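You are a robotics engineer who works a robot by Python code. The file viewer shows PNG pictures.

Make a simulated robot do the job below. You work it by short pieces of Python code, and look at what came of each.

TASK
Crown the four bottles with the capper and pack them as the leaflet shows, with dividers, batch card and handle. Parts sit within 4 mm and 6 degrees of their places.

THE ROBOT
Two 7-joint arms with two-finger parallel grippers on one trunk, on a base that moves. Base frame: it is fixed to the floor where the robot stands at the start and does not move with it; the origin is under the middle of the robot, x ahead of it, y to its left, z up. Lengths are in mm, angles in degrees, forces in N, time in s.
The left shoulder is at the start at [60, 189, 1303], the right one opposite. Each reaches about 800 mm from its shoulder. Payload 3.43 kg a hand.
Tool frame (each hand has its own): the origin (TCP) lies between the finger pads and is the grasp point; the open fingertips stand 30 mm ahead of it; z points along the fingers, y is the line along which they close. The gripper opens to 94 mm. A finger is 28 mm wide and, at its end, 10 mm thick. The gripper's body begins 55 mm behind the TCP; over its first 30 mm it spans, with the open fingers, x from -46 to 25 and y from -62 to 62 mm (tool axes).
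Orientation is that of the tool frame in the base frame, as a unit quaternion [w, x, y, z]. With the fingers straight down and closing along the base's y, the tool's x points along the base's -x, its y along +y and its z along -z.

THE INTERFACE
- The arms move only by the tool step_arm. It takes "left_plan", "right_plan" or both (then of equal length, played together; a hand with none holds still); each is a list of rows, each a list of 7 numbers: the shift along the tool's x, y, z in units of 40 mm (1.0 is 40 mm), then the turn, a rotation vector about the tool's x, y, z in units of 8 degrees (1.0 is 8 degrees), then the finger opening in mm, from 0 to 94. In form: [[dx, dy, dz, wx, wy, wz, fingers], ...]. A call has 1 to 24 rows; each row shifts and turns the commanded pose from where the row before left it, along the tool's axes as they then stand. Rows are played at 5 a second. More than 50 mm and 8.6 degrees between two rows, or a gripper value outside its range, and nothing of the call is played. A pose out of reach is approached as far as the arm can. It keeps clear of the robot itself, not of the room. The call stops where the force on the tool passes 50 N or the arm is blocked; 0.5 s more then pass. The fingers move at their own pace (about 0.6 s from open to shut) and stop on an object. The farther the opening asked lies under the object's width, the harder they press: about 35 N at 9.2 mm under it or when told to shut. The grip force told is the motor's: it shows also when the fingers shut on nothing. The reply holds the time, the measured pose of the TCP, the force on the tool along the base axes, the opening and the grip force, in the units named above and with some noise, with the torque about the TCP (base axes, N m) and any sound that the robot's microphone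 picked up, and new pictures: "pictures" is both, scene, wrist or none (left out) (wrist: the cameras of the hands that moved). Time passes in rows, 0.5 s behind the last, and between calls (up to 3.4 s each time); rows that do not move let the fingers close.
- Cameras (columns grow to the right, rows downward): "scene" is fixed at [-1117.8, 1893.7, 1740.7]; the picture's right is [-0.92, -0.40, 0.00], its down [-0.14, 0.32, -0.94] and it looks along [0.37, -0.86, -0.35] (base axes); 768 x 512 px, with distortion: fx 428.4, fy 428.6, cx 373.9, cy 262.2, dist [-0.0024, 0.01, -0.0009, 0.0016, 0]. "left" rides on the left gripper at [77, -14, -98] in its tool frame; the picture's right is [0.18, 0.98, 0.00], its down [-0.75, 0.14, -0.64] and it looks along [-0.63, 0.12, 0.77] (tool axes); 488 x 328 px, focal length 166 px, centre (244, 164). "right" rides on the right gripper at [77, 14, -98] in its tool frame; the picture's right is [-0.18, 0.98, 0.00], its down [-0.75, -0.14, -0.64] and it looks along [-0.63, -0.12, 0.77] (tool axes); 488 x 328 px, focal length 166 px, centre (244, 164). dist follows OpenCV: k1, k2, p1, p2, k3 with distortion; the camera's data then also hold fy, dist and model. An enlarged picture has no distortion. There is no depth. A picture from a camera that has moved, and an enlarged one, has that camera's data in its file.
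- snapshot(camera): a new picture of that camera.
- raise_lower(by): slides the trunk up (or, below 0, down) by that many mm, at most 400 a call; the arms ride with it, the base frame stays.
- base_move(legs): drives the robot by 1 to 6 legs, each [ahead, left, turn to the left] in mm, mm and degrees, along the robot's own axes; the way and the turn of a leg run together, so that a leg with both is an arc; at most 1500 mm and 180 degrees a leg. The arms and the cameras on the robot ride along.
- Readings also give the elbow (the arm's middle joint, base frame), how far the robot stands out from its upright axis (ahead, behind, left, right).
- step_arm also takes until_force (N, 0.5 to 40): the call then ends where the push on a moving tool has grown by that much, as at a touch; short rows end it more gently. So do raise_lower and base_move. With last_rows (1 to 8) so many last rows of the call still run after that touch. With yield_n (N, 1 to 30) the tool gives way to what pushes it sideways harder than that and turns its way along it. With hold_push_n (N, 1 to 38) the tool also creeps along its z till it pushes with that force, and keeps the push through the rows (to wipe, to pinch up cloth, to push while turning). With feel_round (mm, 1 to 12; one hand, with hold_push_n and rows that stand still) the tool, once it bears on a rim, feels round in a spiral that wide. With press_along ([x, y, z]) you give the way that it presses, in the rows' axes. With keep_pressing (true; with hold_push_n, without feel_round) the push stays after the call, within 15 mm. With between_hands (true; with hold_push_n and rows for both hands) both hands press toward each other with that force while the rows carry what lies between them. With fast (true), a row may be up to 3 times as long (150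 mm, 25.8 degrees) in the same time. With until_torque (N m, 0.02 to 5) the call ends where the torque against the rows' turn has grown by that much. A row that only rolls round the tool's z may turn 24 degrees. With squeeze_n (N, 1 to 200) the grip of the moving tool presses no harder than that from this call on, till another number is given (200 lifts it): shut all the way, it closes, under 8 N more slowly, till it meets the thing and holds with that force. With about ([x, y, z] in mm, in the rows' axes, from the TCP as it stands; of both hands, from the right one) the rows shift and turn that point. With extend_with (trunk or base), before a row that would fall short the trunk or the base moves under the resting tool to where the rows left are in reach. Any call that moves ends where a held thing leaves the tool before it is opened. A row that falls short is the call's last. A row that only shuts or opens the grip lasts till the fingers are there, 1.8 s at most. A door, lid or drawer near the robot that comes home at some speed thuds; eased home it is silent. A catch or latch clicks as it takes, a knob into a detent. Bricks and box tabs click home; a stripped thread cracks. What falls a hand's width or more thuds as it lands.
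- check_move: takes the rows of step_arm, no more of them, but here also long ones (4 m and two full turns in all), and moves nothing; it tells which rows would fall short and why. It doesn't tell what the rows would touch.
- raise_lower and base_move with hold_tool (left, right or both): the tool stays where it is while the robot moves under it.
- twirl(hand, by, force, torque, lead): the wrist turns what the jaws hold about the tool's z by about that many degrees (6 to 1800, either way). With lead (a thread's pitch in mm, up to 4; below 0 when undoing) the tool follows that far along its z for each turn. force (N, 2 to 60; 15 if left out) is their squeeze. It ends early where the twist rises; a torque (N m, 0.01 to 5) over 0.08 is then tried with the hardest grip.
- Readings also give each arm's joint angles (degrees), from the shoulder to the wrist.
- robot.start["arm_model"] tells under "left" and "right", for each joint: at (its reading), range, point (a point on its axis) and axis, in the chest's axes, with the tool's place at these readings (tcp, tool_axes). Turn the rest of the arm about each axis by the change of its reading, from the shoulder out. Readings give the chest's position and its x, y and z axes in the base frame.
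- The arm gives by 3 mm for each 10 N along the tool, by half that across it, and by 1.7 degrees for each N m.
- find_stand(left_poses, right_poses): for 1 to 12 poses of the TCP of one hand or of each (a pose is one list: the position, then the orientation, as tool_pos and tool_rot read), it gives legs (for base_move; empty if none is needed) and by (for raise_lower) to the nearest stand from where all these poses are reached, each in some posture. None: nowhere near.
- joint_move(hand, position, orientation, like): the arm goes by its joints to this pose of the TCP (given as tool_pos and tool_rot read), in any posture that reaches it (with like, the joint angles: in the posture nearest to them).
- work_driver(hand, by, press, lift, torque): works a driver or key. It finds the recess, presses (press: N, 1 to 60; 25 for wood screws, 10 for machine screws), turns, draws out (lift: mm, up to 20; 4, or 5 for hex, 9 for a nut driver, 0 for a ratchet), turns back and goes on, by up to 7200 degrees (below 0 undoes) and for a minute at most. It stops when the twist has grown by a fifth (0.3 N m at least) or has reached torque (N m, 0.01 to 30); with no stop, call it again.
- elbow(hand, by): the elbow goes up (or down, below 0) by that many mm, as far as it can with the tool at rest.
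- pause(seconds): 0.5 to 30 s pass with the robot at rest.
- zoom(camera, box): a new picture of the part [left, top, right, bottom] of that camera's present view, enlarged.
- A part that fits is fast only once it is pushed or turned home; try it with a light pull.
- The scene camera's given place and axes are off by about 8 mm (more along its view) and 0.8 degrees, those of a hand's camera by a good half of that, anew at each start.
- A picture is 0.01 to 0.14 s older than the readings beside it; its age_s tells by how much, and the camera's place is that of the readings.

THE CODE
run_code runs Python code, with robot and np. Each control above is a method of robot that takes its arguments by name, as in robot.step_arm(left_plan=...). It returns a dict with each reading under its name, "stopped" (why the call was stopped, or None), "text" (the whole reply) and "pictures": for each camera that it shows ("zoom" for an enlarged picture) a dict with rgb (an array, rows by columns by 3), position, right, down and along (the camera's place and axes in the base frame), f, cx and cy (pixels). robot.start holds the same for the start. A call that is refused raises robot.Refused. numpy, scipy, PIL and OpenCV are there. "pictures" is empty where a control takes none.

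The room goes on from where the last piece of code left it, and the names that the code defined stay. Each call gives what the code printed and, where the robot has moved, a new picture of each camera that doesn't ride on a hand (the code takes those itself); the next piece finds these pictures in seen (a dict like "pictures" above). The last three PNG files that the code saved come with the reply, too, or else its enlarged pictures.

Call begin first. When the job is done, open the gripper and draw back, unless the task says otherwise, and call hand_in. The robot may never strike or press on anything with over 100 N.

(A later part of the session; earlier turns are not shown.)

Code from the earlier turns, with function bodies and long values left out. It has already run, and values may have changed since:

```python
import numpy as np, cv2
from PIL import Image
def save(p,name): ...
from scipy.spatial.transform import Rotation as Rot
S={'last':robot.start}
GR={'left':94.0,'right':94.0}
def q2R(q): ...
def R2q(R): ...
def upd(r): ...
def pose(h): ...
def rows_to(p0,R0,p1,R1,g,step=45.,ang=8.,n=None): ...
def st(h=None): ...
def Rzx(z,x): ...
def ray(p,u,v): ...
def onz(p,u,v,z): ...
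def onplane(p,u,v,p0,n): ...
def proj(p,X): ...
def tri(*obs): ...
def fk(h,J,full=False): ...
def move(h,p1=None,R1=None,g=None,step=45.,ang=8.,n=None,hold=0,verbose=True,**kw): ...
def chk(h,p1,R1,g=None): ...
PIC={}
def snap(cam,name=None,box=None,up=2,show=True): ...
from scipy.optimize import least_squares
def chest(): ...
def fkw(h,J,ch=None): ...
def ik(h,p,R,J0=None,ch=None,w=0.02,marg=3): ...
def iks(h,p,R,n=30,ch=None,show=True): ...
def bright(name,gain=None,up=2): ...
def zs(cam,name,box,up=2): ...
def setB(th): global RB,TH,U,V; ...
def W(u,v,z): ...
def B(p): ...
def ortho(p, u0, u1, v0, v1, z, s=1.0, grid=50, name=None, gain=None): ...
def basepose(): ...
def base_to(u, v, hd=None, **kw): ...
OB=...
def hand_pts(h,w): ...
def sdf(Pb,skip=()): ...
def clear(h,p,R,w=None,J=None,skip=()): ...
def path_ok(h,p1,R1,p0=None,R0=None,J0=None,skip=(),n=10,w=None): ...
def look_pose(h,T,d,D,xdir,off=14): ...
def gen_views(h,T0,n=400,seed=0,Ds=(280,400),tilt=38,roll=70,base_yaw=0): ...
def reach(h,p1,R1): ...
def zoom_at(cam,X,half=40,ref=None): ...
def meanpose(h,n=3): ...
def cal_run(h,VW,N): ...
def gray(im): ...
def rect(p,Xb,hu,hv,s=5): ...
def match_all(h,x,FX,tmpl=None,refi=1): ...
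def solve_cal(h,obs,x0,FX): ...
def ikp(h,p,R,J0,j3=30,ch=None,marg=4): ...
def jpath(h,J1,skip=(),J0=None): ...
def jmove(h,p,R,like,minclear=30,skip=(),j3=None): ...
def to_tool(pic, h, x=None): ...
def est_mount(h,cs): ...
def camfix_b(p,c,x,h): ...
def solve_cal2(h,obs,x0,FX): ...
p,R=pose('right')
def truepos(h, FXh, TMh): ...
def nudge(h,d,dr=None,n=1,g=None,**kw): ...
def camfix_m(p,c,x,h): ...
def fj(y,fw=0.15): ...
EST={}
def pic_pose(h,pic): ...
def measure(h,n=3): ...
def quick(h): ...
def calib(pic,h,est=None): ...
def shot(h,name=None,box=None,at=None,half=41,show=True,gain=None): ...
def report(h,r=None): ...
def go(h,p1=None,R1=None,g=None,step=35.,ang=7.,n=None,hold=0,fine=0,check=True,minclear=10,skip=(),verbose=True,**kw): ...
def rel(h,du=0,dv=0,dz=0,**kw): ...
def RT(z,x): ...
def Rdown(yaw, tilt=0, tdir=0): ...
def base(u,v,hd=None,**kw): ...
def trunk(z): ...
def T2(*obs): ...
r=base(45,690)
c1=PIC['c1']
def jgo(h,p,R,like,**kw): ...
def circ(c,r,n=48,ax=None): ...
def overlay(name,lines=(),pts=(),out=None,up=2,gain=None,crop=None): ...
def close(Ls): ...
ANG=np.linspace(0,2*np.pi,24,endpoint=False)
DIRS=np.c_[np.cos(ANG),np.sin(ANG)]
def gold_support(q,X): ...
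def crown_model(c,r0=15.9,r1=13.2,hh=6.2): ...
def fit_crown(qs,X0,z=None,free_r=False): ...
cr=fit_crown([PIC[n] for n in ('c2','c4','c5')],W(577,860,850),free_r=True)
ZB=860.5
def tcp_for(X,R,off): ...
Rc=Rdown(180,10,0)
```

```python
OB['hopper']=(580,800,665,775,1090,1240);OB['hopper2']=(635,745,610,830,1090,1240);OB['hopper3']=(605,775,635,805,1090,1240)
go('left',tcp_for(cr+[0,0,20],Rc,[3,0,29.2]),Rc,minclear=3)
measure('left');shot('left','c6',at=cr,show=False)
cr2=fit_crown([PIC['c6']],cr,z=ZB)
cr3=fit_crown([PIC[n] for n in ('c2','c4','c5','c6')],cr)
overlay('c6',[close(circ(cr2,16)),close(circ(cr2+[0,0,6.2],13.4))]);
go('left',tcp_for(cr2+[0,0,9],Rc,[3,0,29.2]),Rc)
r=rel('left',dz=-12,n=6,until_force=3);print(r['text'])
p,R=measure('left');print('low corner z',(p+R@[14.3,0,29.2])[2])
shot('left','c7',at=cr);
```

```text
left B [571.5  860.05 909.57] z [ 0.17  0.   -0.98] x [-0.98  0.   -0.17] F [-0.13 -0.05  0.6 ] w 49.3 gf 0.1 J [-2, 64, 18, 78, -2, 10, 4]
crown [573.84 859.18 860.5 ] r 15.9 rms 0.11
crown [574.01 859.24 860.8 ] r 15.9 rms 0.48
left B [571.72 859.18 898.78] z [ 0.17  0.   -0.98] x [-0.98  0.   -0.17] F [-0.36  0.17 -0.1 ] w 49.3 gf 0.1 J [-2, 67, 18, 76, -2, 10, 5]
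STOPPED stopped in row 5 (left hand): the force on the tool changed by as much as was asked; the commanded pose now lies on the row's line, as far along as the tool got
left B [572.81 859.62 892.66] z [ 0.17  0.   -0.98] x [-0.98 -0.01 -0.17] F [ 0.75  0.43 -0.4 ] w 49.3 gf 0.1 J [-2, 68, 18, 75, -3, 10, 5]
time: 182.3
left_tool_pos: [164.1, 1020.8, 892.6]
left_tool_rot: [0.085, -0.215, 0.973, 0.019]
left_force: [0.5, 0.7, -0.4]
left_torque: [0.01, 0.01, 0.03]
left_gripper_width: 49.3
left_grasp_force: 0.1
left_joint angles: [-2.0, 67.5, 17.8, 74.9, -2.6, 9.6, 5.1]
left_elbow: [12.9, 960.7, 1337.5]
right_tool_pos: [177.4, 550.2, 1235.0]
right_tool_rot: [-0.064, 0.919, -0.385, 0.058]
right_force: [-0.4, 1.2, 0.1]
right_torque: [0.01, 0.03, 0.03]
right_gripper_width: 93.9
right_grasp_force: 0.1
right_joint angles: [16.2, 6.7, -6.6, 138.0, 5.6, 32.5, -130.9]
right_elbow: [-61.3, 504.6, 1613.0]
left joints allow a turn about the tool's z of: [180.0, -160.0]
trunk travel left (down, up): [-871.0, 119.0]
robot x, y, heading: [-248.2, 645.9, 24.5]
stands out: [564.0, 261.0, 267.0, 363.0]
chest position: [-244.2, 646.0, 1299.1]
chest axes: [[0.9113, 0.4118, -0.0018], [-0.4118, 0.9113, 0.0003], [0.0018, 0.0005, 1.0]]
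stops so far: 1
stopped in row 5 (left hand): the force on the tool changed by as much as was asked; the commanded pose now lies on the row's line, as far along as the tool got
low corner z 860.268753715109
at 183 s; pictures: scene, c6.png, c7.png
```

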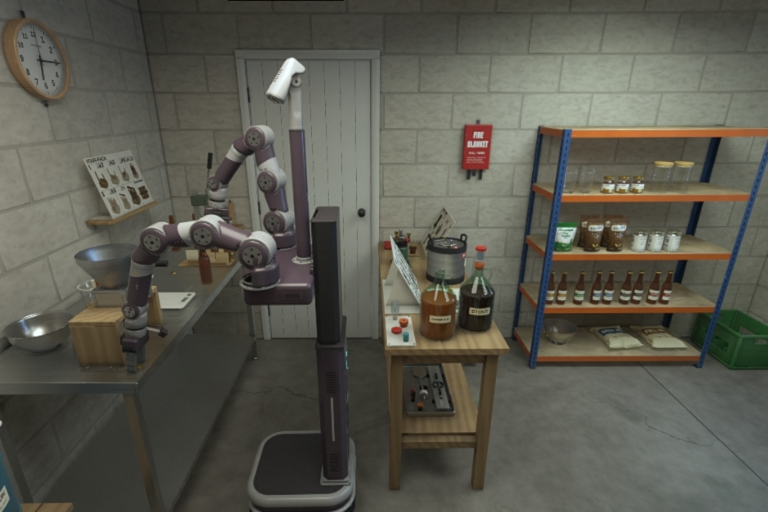

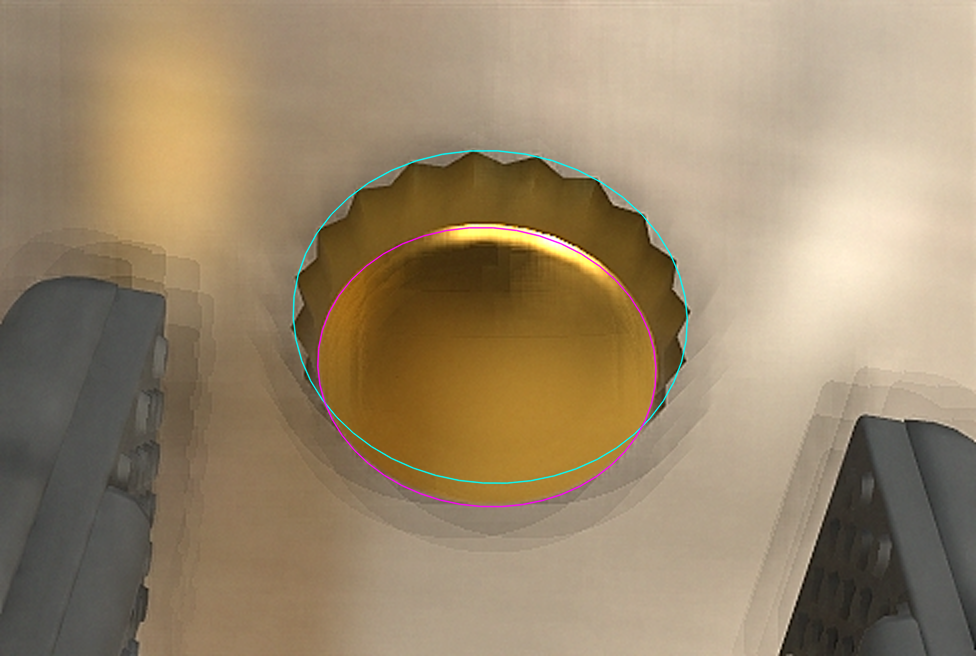

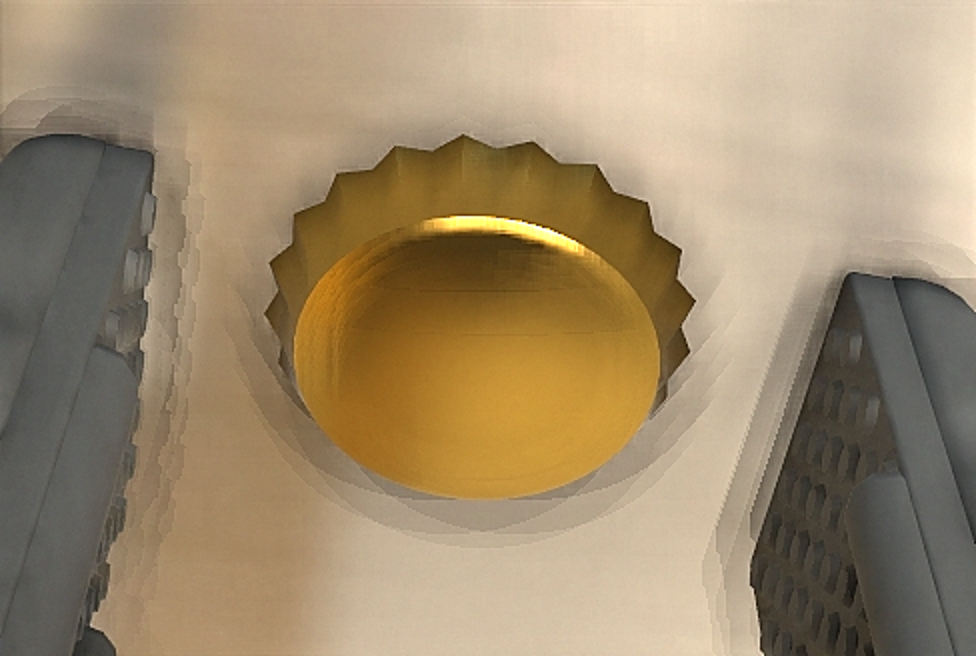

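```python
ZB=860.0
def grip(h,g,sq=None,rows=6):
    GR[h]=g;kw={} if sq is None else dict(squeeze_n=sq)
    r=upd(robot.step_arm(**{h+'_plan':[[0,0,0,0,0,0,g]]*rows},**kw));print(h,'w',r[h+'_gripper_width'],'gf',r[h+'_grasp_force'],'F',B(r.get(h+'_mean force',r[h+'_force'])),r['stopped']);return r
rel('left',dz=0.3)
grip('left',38,12,3)
grip('left',0,12,8)
rel('left',dz=15,n=3)
shot('left','c8',at=cr+[0,0,15],show=False)
ch=fit_crown([PIC['c8']],cr+[0,0,15],z=ZB+15)
overlay('c8',[close(circ(ch,16)),close(circ(ch+[0,0,6.2],13.4))]);
p,R=EST['left'];print('in tool',R.T@(ch-p))
```

```text
left B [572.43 858.65 891.81] z [ 0.17  0.   -0.98] x [-0.98 -0.   -0.17] F [0.2  0.68 0.4 ] w 49.3 gf 0.0 J [-2, 67, 18, 75, -3, 10, 5]
left w 40.0 gf 0.1 F [-0.05 -0.03  0.19] None
left w 31.2 gf 10.3 F [ 0.24  0.09 -0.29] None
left B [572.43 858.65 906.81] z [ 0.17  0.   -0.98] x [-0.98 -0.   -0.17] F [-0.78  0.47 -0.2 ] w 31.3 gf 10.7 J [-2, 65, 18, 77, -3, 10, 5]
crown [580.54 858.89 875.  ] r 15.9 rms 0.33
in tool [-2.45  0.19 32.74]
at 189 s; pictures: scene, c8.png
```

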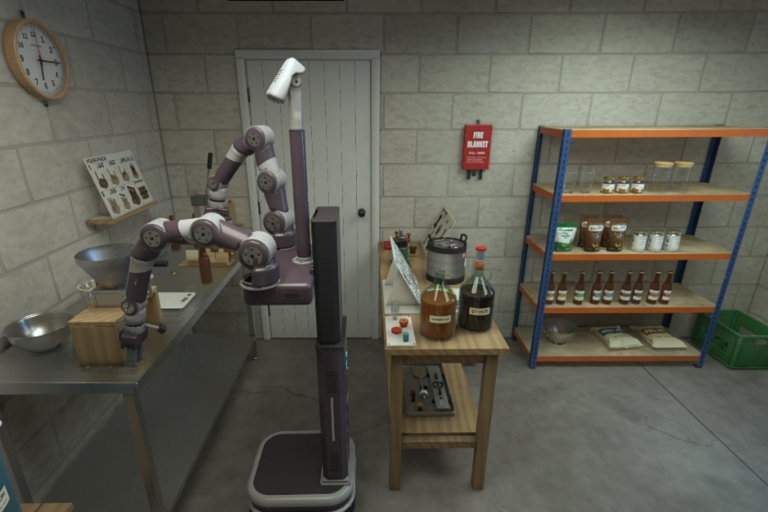

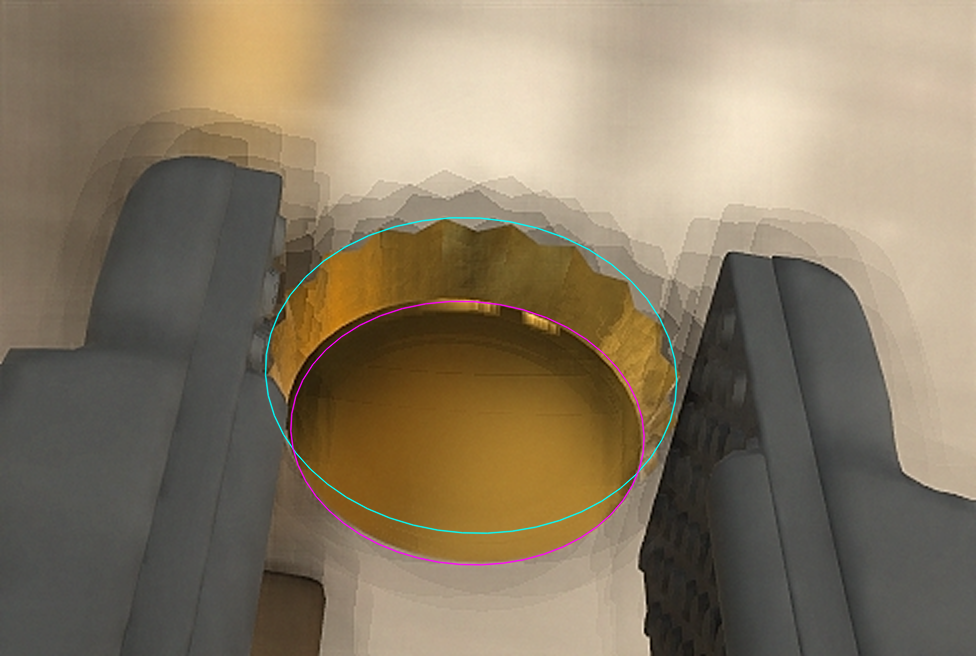

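```python
z=zs('scene','b1',[105,340,170,383]);
def crown_model2(c,ax,r0=16,r1=13.4,hh=6.2): return np.vstack([circ(c,r0,ax=ax),circ(c+hh*ax,r1,ax=ax)])
q=PIC['c8'];sup=gold_support(q,ch+[0,0,3]);p,R=EST['left']
def f(y):
    c=p+R@[y[0],y[1],y[2]];ax=R@Rot.from_euler('y',y[3],degrees=True).apply([0,0,-1])
    return np.r_[((proj(q,crown_model2(c,ax,15.8))@DIRS.T).max(0)-sup)*150/q['f'],(y[2]-31)*0.05]
s_=least_squares(f,[0,0,31,0],loss='soft_l1',f_scale=0.2);print(s_.x,s_.fun.std())
y=s_.x;c=p+R@y[:3];ax=R@Rot.from_euler('y',y[3],degrees=True).apply([0,0,-1]);print(B(ax))
overlay('c8',[close(circ(c,16,ax=ax)),close(circ(c+6.2*ax,13.4,ax=ax))]);
```

```text
[ 1.37 -0.68 26.94 14.97] 0.5651283781737887
[ 0.09 -0.    1.  ]
at 189 s; pictures: b1.png, c8.png
```

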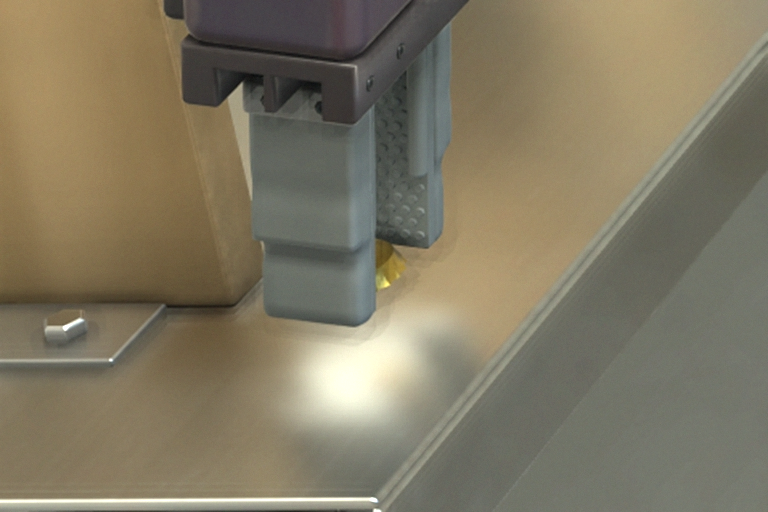

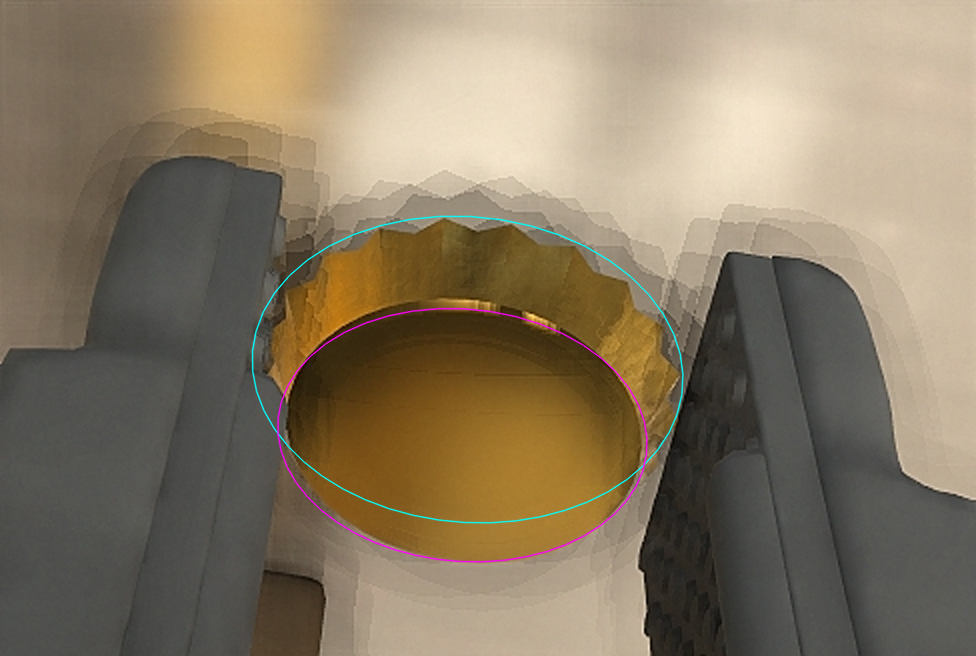

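```python
rel('left',du=-40,dz=50,minclear=3)
go('left',W(400,860,1130),Rc)
r=base(45,20)
print(S['last']['left_gripper_width'])
go('right',W(380,-220,1230),Rdown(-70,10,0))
shot('left','s4');
```

```text
left B [533.98 859.06 956.52] z [ 0.17  0.   -0.98] x [-0.98 -0.01 -0.17] F [0.04 0.09 0.4 ] w 31.2 gf 10.4 J [-2, 51, 22, 90, -5, 6, 8]
left B [ 397.36  861.9  1129.91] z [ 0.18 -0.   -0.98] x [-0.98  0.   -0.18] F [-0.08 -0.41  0.5 ] w 31.3 gf 10.8 J [-3, 8, 23, 129, -3, 10, 6]
base [42.06 28.69  0.  ] 24.2 None
31.3
right B [ 380. -220. 1230.] z [ 0.17  0.   -0.98] x [ 0.34 -0.94  0.06] F [0.16 0.59 0.4 ] w 93.9 gf 0.0 J [14, 5, -6, 140, 5, 31, -128]
at 197 s; pictures: scene, s4.png
```

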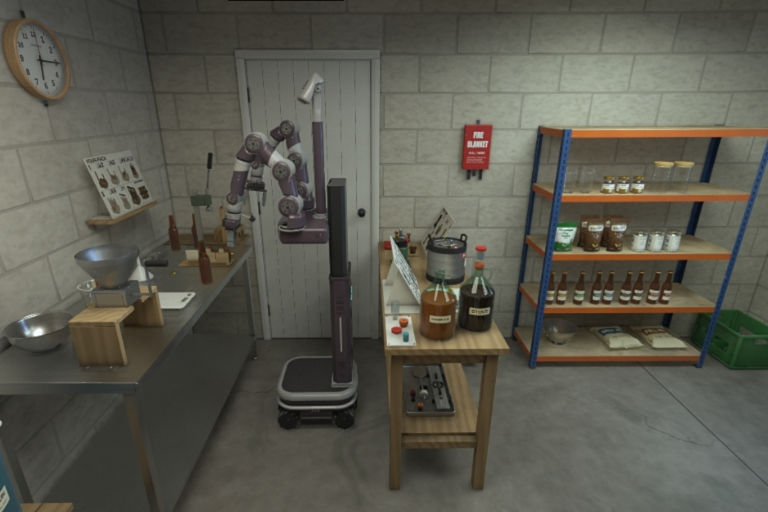

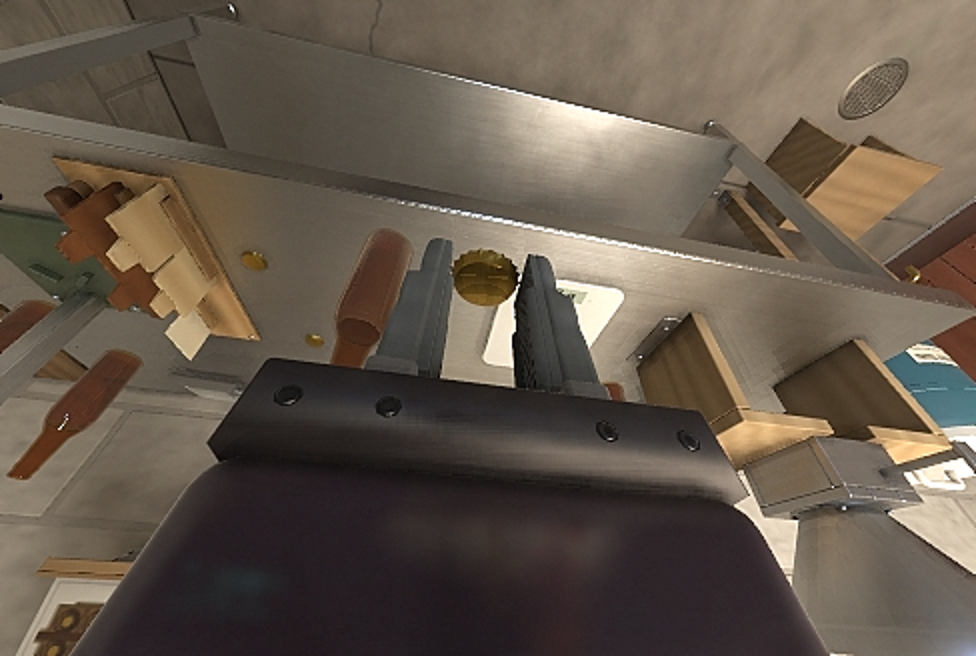

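```python
OB['scale']=(590,815,240,425,850,882)
rel('left',dz=50,dv=10)
r=base(170,20)
go('left',W(720,180,1140),Rc)
go('left',W(720,180,905),Rc,minclear=5)
measure('left')
r=rel('left',dz=-18,n=9,until_force=2.5)
p,R=measure('left');print('low corner z',(p+R@[14.3,0,29.2])[2])
shot('left','c8',at=p+R@[0,0,29]);
```

```text
left B [ 398.36  208.1  1181.7 ] z [ 0.18 -0.   -0.98] x [-0.98  0.01 -0.18] F [ 0.49  0.11 -0.9 ] w 31.3 gf 10.7 J [-1, 2, 17, 130, -1, 21, 2]
base [170.56  25.18   0.  ] 24.2 None
  >> heard: thud, thud
  >> stopped in row 6 (left hand): the held thing left the tool; the commanded pose is now the measured one
STOPPED stopped in row 6 (left hand): the held thing left the tool; the commanded pose is now the measured one
left B [ 717.29  179.9  1140.17] z [ 0.17  0.   -0.99] x [-0.99 -0.   -0.17] F [0.36 0.06 0.3 ] w 19.1 gf 0.1 J [-3, 37, 10, 87, -1, 36, 5]
left B [720.19 177.66 903.75] z [ 0.17  0.   -0.99] x [-0.99  0.   -0.17] F [-0.25  0.89 -0.2 ] w 0.0 gf 15.8 J [-4, 68, 17, 70, -3, 15, 7]
STOPPED stopped in row 9 (left hand): the force on the tool changed by as much as was asked; the commanded pose now lies on the row's line, as far along as the tool got
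left B [719.31 179.4  891.7 ] z [ 0.17  0.   -0.98] x [-0.98 -0.   -0.17] F [0.45 0.02 0.5 ] w 0.0 gf 15.5 J [-3, 70, 17, 68, -3, 15, 7]
low corner z 860.8670106804062
at 209 s; pictures: scene, c8.png
```

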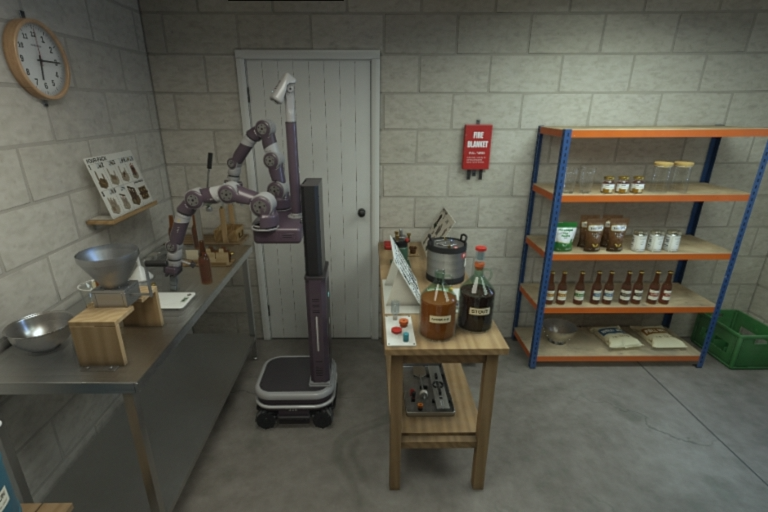

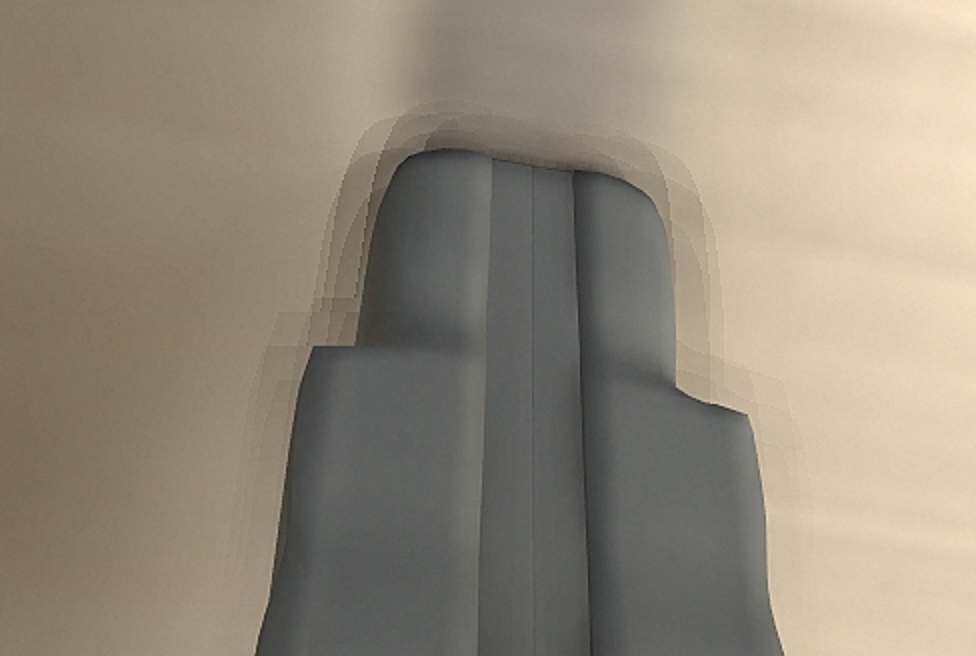

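```python
_go=go
class Stop(Exception):pass
def go(h,*a,**kw):
    r=_go(h,*a,**kw)
    if 'out of reach' in r['text']: raise Stop('out of reach')
    if r['stopped'] and not ('as much as was asked' in r['stopped'] and ('until_force' in kw or 'until_torque' in kw)): raise Stop(r['stopped'])
    if 'thud' in r['text']: raise Stop('thud')
    return r
go('left',W(720,180,1000),Rc,minclear=-10)
go('left',W(720,180,1180),Rc,g=94)
shot('left','s4');
z=zs('scene','b1',[130,230,260,320]);
```

```text
left B [719.76 184.45 997.61] z [ 0.17 -0.   -0.98] x [-0.99 -0.   -0.17] F [-0.83  0.6   0.8 ] w 0.0 gf 15.6 J [-2, 53, 17, 79, -1, 21, 4]
left B [ 720.65  174.12 1179.7 ] z [ 0.18 -0.01 -0.98] x [-0.98  0.01 -0.18] F [ 0.08  0.18 -0.1 ] w 93.8 gf 0.2 J [-4, 33, 10, 85, 0, 41, 4]
at 212 s; pictures: scene, s4.png, b1.png
```

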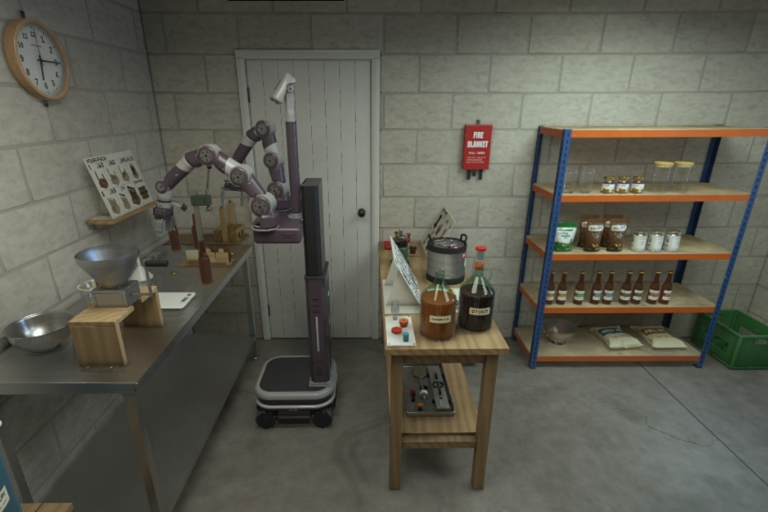

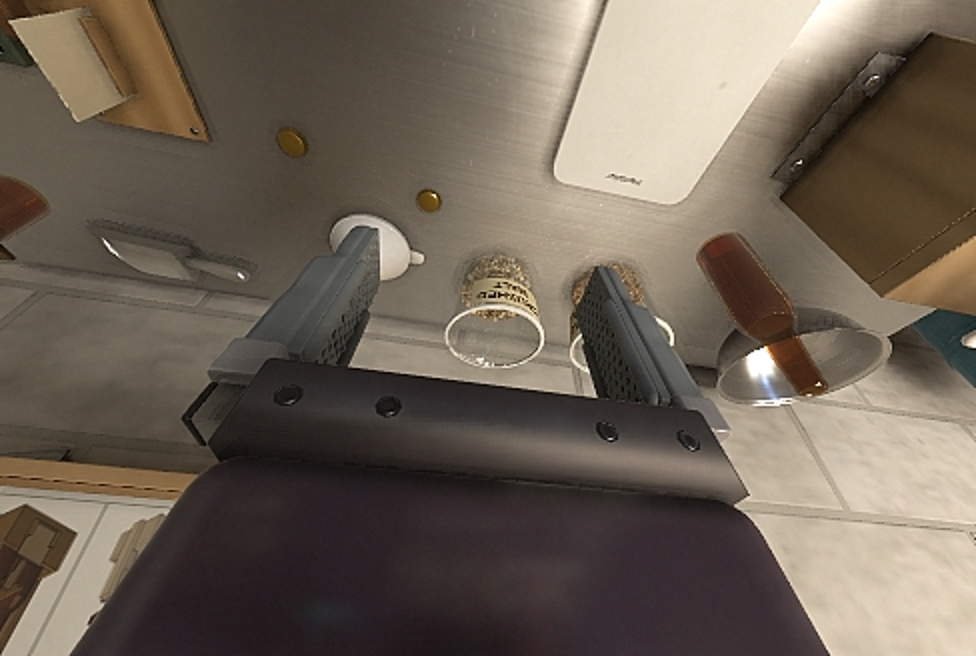

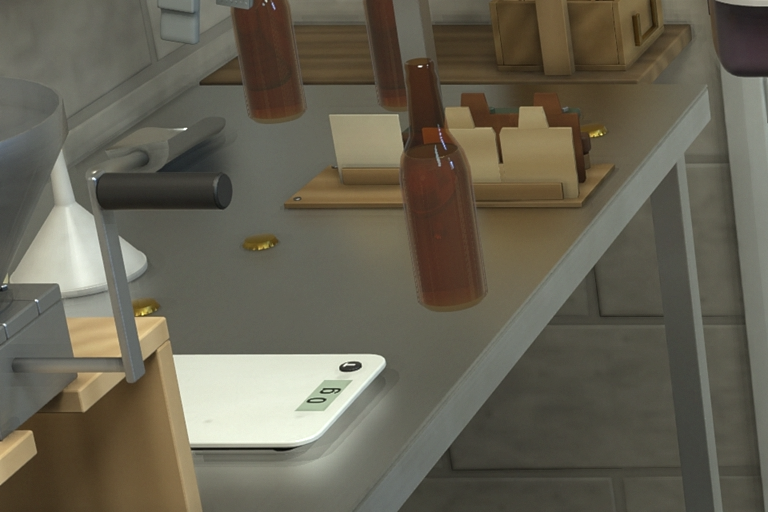

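```python
measure('left')
s4=shot('left','s4',show=False)
k1=onz(s4,214.3,100,863);k2=onz(s4,145.7,71,863);print(B(k1),B(k2))
shot('left','c1',at=k1);shot('left','c2',at=k2,show=False)
K1=fit_crown([PIC['c1']],k1,z=ZB);K2=fit_crown([PIC['c2']],k2,z=ZB)
ortho(s4,700,1150,-350,650,862,1.0,50,'o1');
shot('left','bB1',box=[330,105,450,210]);
```

```text
[860.71 107.11 863.  ] [819.01 -52.35 863.  ]
crown [863.8  107.67 860.  ] r 15.9 rms 0.21
crown [821.03 -52.01 860.  ] r 15.9 rms 0.46
at 214 s; pictures: scene, c1.png, o1.png, bB1.png
```

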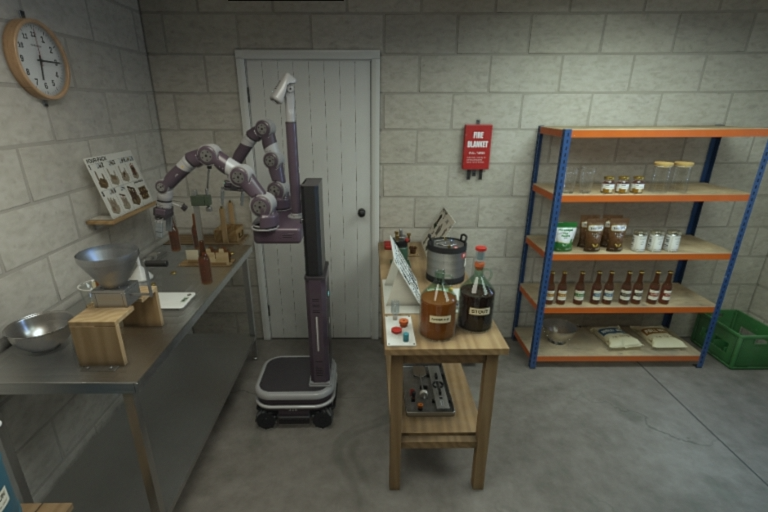

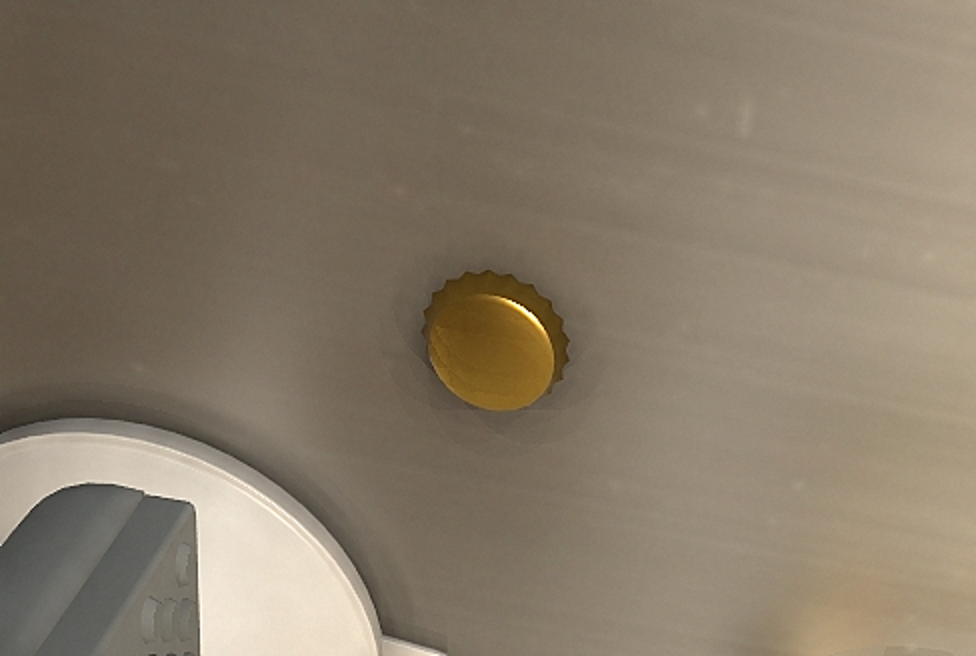

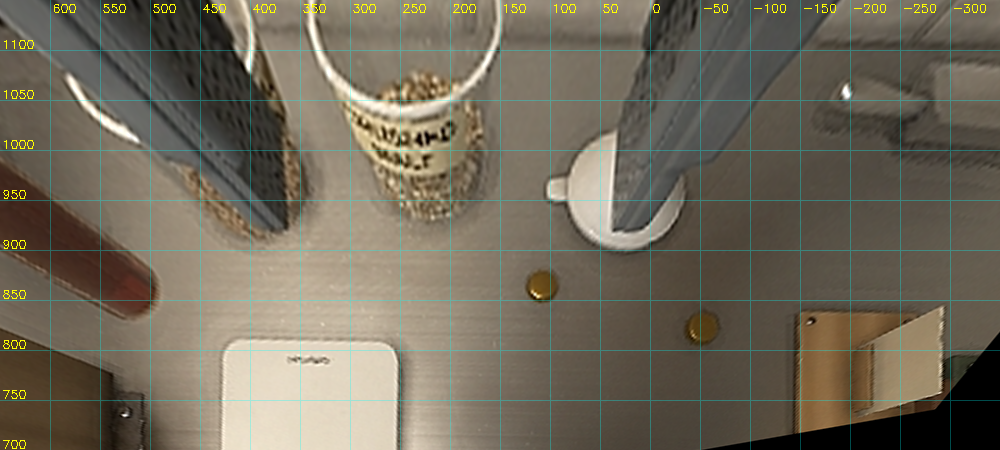

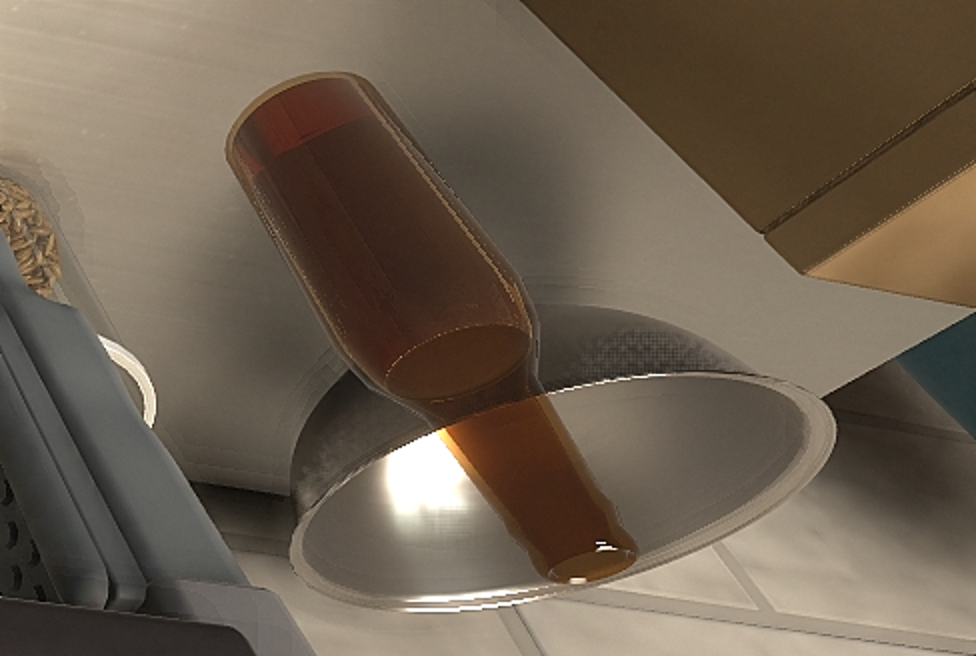

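```python
shot('left','bB1',box=[330,105,450,210],show=False)
go('left',W(560,200,1190),Rc)
measure('left');shot('left','bA1',at=W(587,91,1088),show=True);shot('left','bB2',at=W(857,521,1088),show=False)
go('left',W(470,90,1130),Rdown(180,20,0))
measure('left');shot('left','bA2',at=W(587,91,1088));shot('left','bA3',at=W(587,91,990),half=100);
```

```text
left B [ 562.3   199.69 1191.85] z [ 0.17  0.   -0.98] x [-0.98 -0.   -0.17] F [ 0.27  0.1  -0.5 ] w 93.8 gf 0.0 J [-1, 4, 20, 120, -1, 27, 3]
left B [ 467.86   91.57 1129.64] z [ 0.34 -0.   -0.94] x [-0.94 -0.   -0.34] F [-0.13 -0.05  0.4 ] w 93.8 gf 0.1 J [-34, -18, 53, 123, -63, 12, 95]
at 220 s; pictures: scene, bA1.png, bA2.png, bA3.png
```

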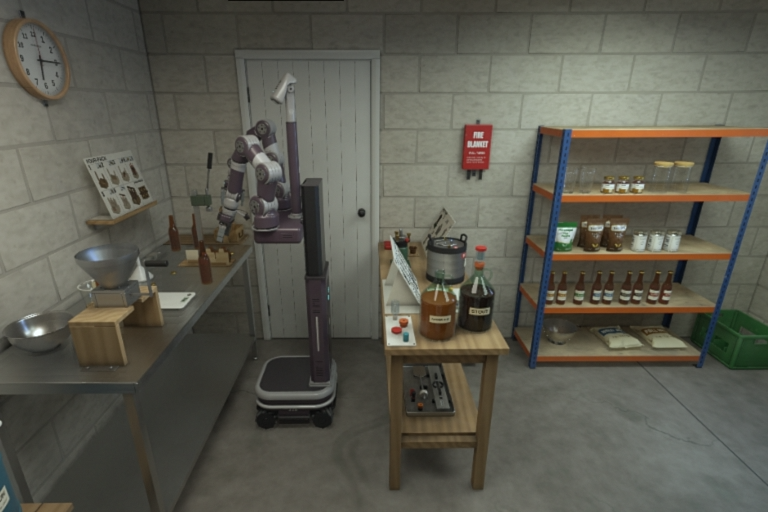

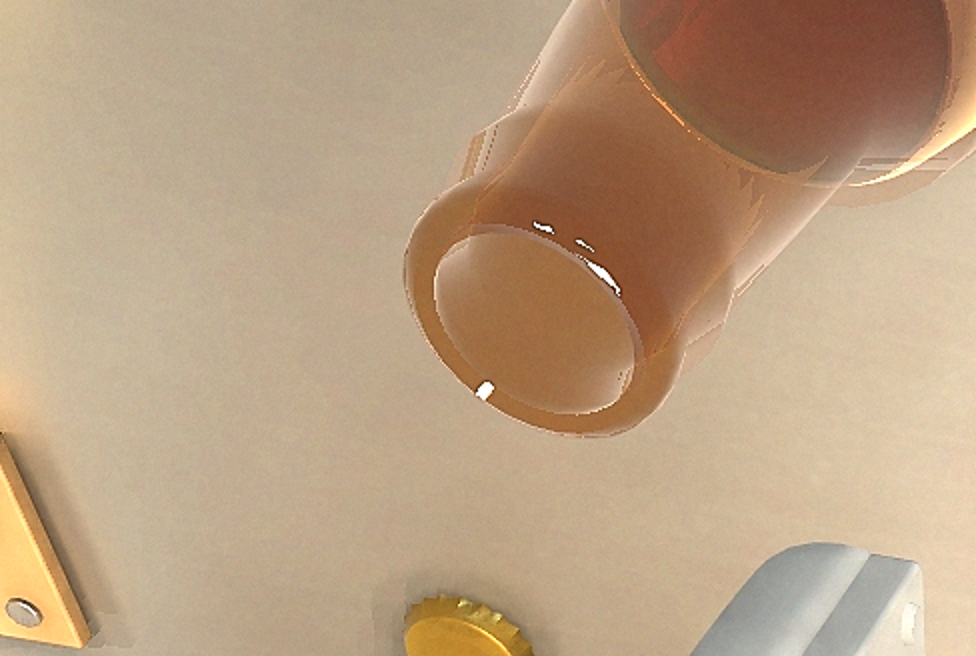

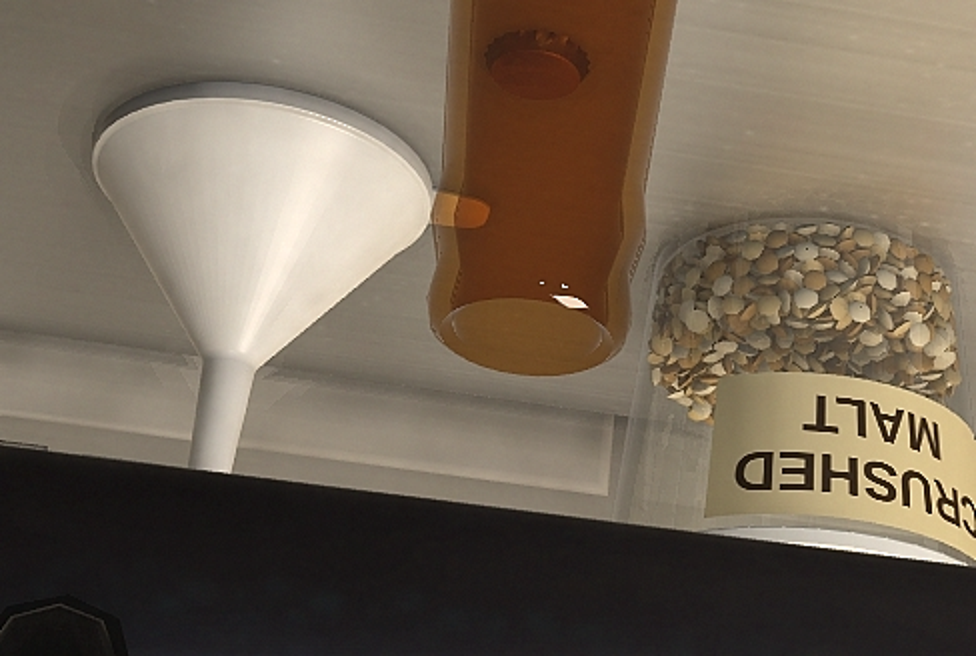

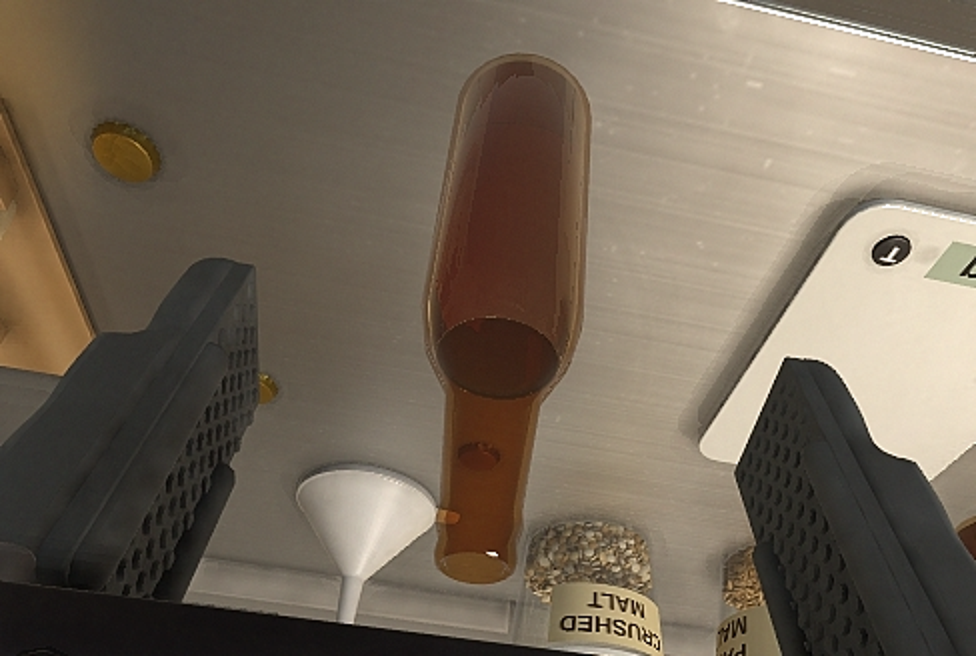

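```python
mA,e=tri((PIC['bA1'],538/2,319/2),(PIC['bA2'],527/2,336/2));print(B(mA),e)
def planeview(q,O,ex,ey,x0,x1,y0,y1,s=3,grid=10,name=None,gain=None,lab=2):
    # picture q rectified on the plane O + x ex + y ey ; x to the right, y up
    q=PIC[q] if isinstance(q,str) else q
    w=int((x1-x0)*s);h=int((y1-y0)*s)
    xx,yy=np.meshgrid(x0+(np.arange(w)+.5)/s,y1-(np.arange(h)+.5)/s)
    X=np.array(O)+xx[...,None]*np.array(ex)+yy[...,None]*np.array(ey)
    px=proj(q,X).astype(np.float32)-0.5;px[(X-q['position'])@q['along']<=1]=-10
    a=q['rgb'].astype(np.float32)
    if gain is None: gain=235/np.percentile(a,99)
    im=np.ascontiguousarray(cv2.remap(np.clip(a*gain,0,255).astype(np.uint8),px[...,0],px[...,1],cv2.INTER_CUBIC))
    if grid:
        ov=im.copy()
        for k in range(int(np.ceil(x0/grid)),int(np.floor(x1/grid))+1): c=int(round((k*grid-x0)*s-.5));cv2.line(ov,(c,0),(c,h),(0,255,255),1)
        for k in range(int(np.ceil(y0/grid)),int(np.floor(y1/grid))+1): c=int(round((y1-k*grid)*s-.5));cv2.line(ov,(0,c),(w,c),(0,255,255),1)
        im=cv2.addWeighted(im,0.78,ov,0.22,0)
        for k in range(int(np.ceil(x0/grid)),int(np.floor(x1/grid))+1):
            if k%lab==0: cv2.putText(im,'%g'%(k*grid),(int((k*grid-x0)*s)+2,11),0,0.38,(255,255,0),1,cv2.LINE_AA)
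        for k in range(int(np.ceil(y0/grid)),int(np.floor(y1/grid))+1):
            if k%lab==0: cv2.putText(im,'%g'%(k*grid),(2,int((y1-k*grid)*s)-2),0,0.38,(255,255,0),1,cv2.LINE_AA)
    if name: Image.fromarray(im).save(name+'.png')
    return im
Z=np.array([0,0,1.])
def facing(q,X):
    q=PIC[q] if isinstance(q,str) else q
    d=np.array(X)-q['position'];d[2]=0;d/=np.linalg.norm(d);return np.cross(d,Z)
O=np.array([mA[0],mA[1],ZB])
sb=robot.zoom(camera='scene',box=[170,235,245,290])['pictures']['zoom']
im1=planeview('bA3',O,facing('bA3',O),Z,-50,50,-30,245,3)
im2=planeview('bA2',O,facing('bA2',O),Z,-22,22,180,248.75,12,5)
im3=planeview(sb,O,facing(sb,O),Z,-70,70,-40,235,3)
Image.fromarray(np.hstack([im1,im2,im3])).save('o1.png')
```

```text
[ 584.87   95.27 1088.32] [0.3, 0.3]
at 220 s; pictures: o1.png
```

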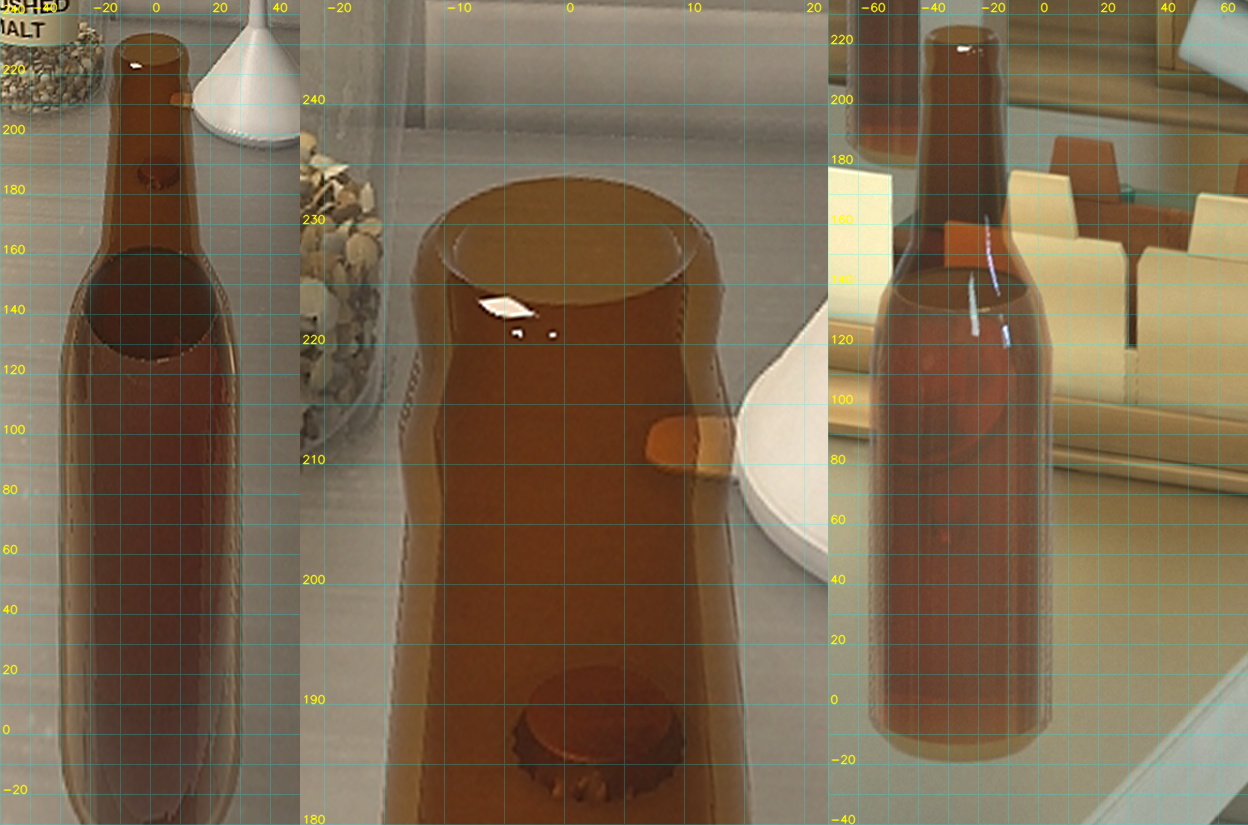

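```python
mB=onz(PIC['bB1'],593/2,563/2,1088.2);print(B(mB))
def setbottle(k,m,z0=None):
    b=B(m);z0=b[2]-228 if z0 is None else z0
    OB[k]=(b[0]-30,b[0]+30,b[1]-30,b[1]+30,z0,z0+150);OB[k+'n']=(b[0]-15,b[0]+15,b[1]-15,b[1]+15,z0+150,z0+232)
def delbottle(k): OB.pop(k,None);OB.pop(k+'n',None)
setbottle('bA',mA);setbottle('bB',mB)
go('left',W(500,200,1190),Rdown(180,15,0))
r=base(215,160)
Rg=Rdown(195,40,15)
gp=mB+[0,0,-33]
go('left',gp-Rg[:,2]*110,Rg,g=75)
measure('left');shot('left','bB3',at=mB,half=60);
```

```text
[ 857.54  518.18 1088.2 ]
left B [ 498.96  201.87 1191.61] z [ 0.26  0.   -0.97] x [-0.97 -0.   -0.26] F [-0.22 -0.01 -0.2 ] w 93.8 gf 0.0 J [-1, 4, 0, 147, -1, 13, 3]
base [217.98 152.28   0.  ] 23.8 None
left B [ 791.1   496.6  1138.87] z [ 0.62  0.17 -0.76] x [-0.74 -0.2  -0.64] F [ 0.64 -0.51  0.  ] w 75.4 gf 0.0 J [18, 13, 58, 67, 27, 3, -29]
at 227 s; pictures: scene, bB3.png
```

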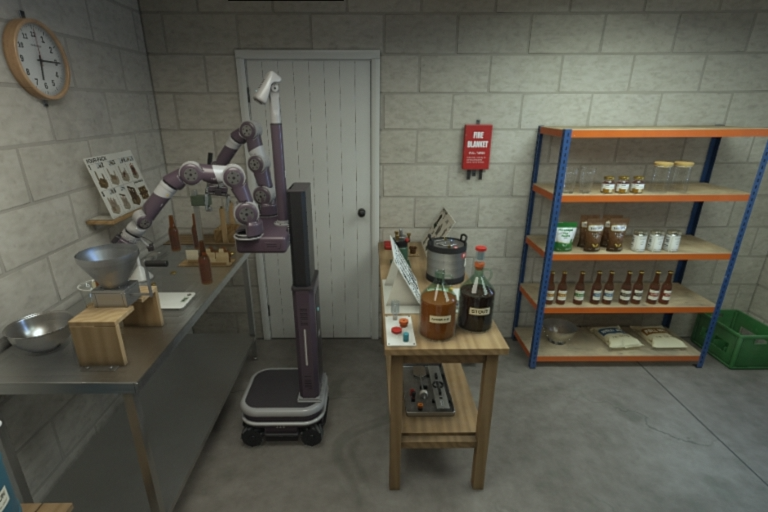

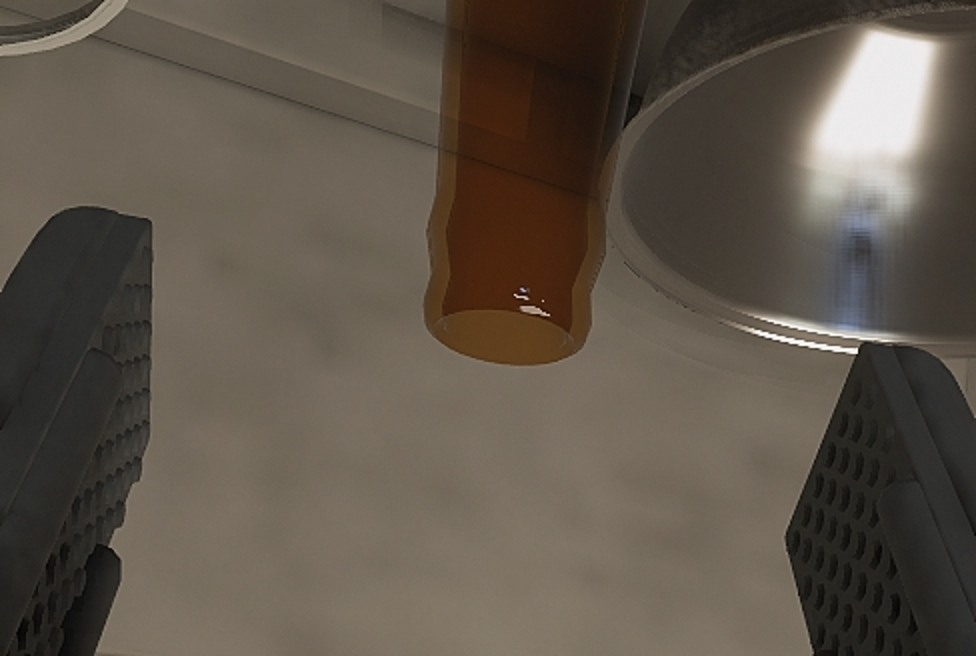

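```python
mB2=onz(PIC['bB3'],507/2,337/2,1088.2);X,e=tri((PIC['bB1'],593/2,563/2),(PIC['bB3'],507/2,337/2));print(B(mB2),B(X),e)
mB=(mB2+X)/2;mB[2]=1088.2
gp=mB+[0,0,-33];delbottle('bB')
go('left',gp-Rg[:,2]*45,Rg,g=65,fine=2)
go('left',gp+Rg[:,2]*-5,Rg,step=15,fine=2,until_force=4)
shot('left','g1',box=[150,90,340,215])
grip('left',36,40,4)
grip('left',0,40,8)
shot('left','g2',box=[150,90,340,215])
rel('left',dz=12,n=4,hold=4)
r=upd(robot.pause(seconds=1.5));print(r['left_mean force'],r['left_gripper_width'])
shot('left','g3',box=[150,90,340,215]);
```

```text
[ 858.25  520.35 1088.2 ] [ 859.19  520.64 1087.39] [0.4, 0.4]
left B [ 830.78  513.01 1089.67] z [ 0.62  0.17 -0.77] x [-0.74 -0.2  -0.64] F [-0.09  0.04 -0.6 ] w 64.7 gf 0.0 J [18, 28, 55, 54, 27, 3, -29]
left B [ 855.62  519.66 1059.03] z [ 0.62  0.17 -0.77] x [-0.74 -0.2  -0.64] F [ 1.26 -0.14 -0.4 ] w 64.7 gf 0.1 J [18, 40, 48, 48, 26, 4, -28]
left w 35.7 gf 0.0 F [-0.07 -0.21 -0.09] None
left w 32.0 gf 34.9 F [0.01 0.04 0.09] None
left B [ 855.62  519.66 1071.03] z [ 0.62  0.17 -0.77] x [-0.74 -0.2  -0.64] F [ 0.01 -0.22 -4.4 ] w 32.0 gf 35.2 J [18, 40, 45, 52, 24, 4, -26]
[-0.11, 0.04, -5.0] 32.0
at 240 s; pictures: scene, g1.png, g2.png, g3.png
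```

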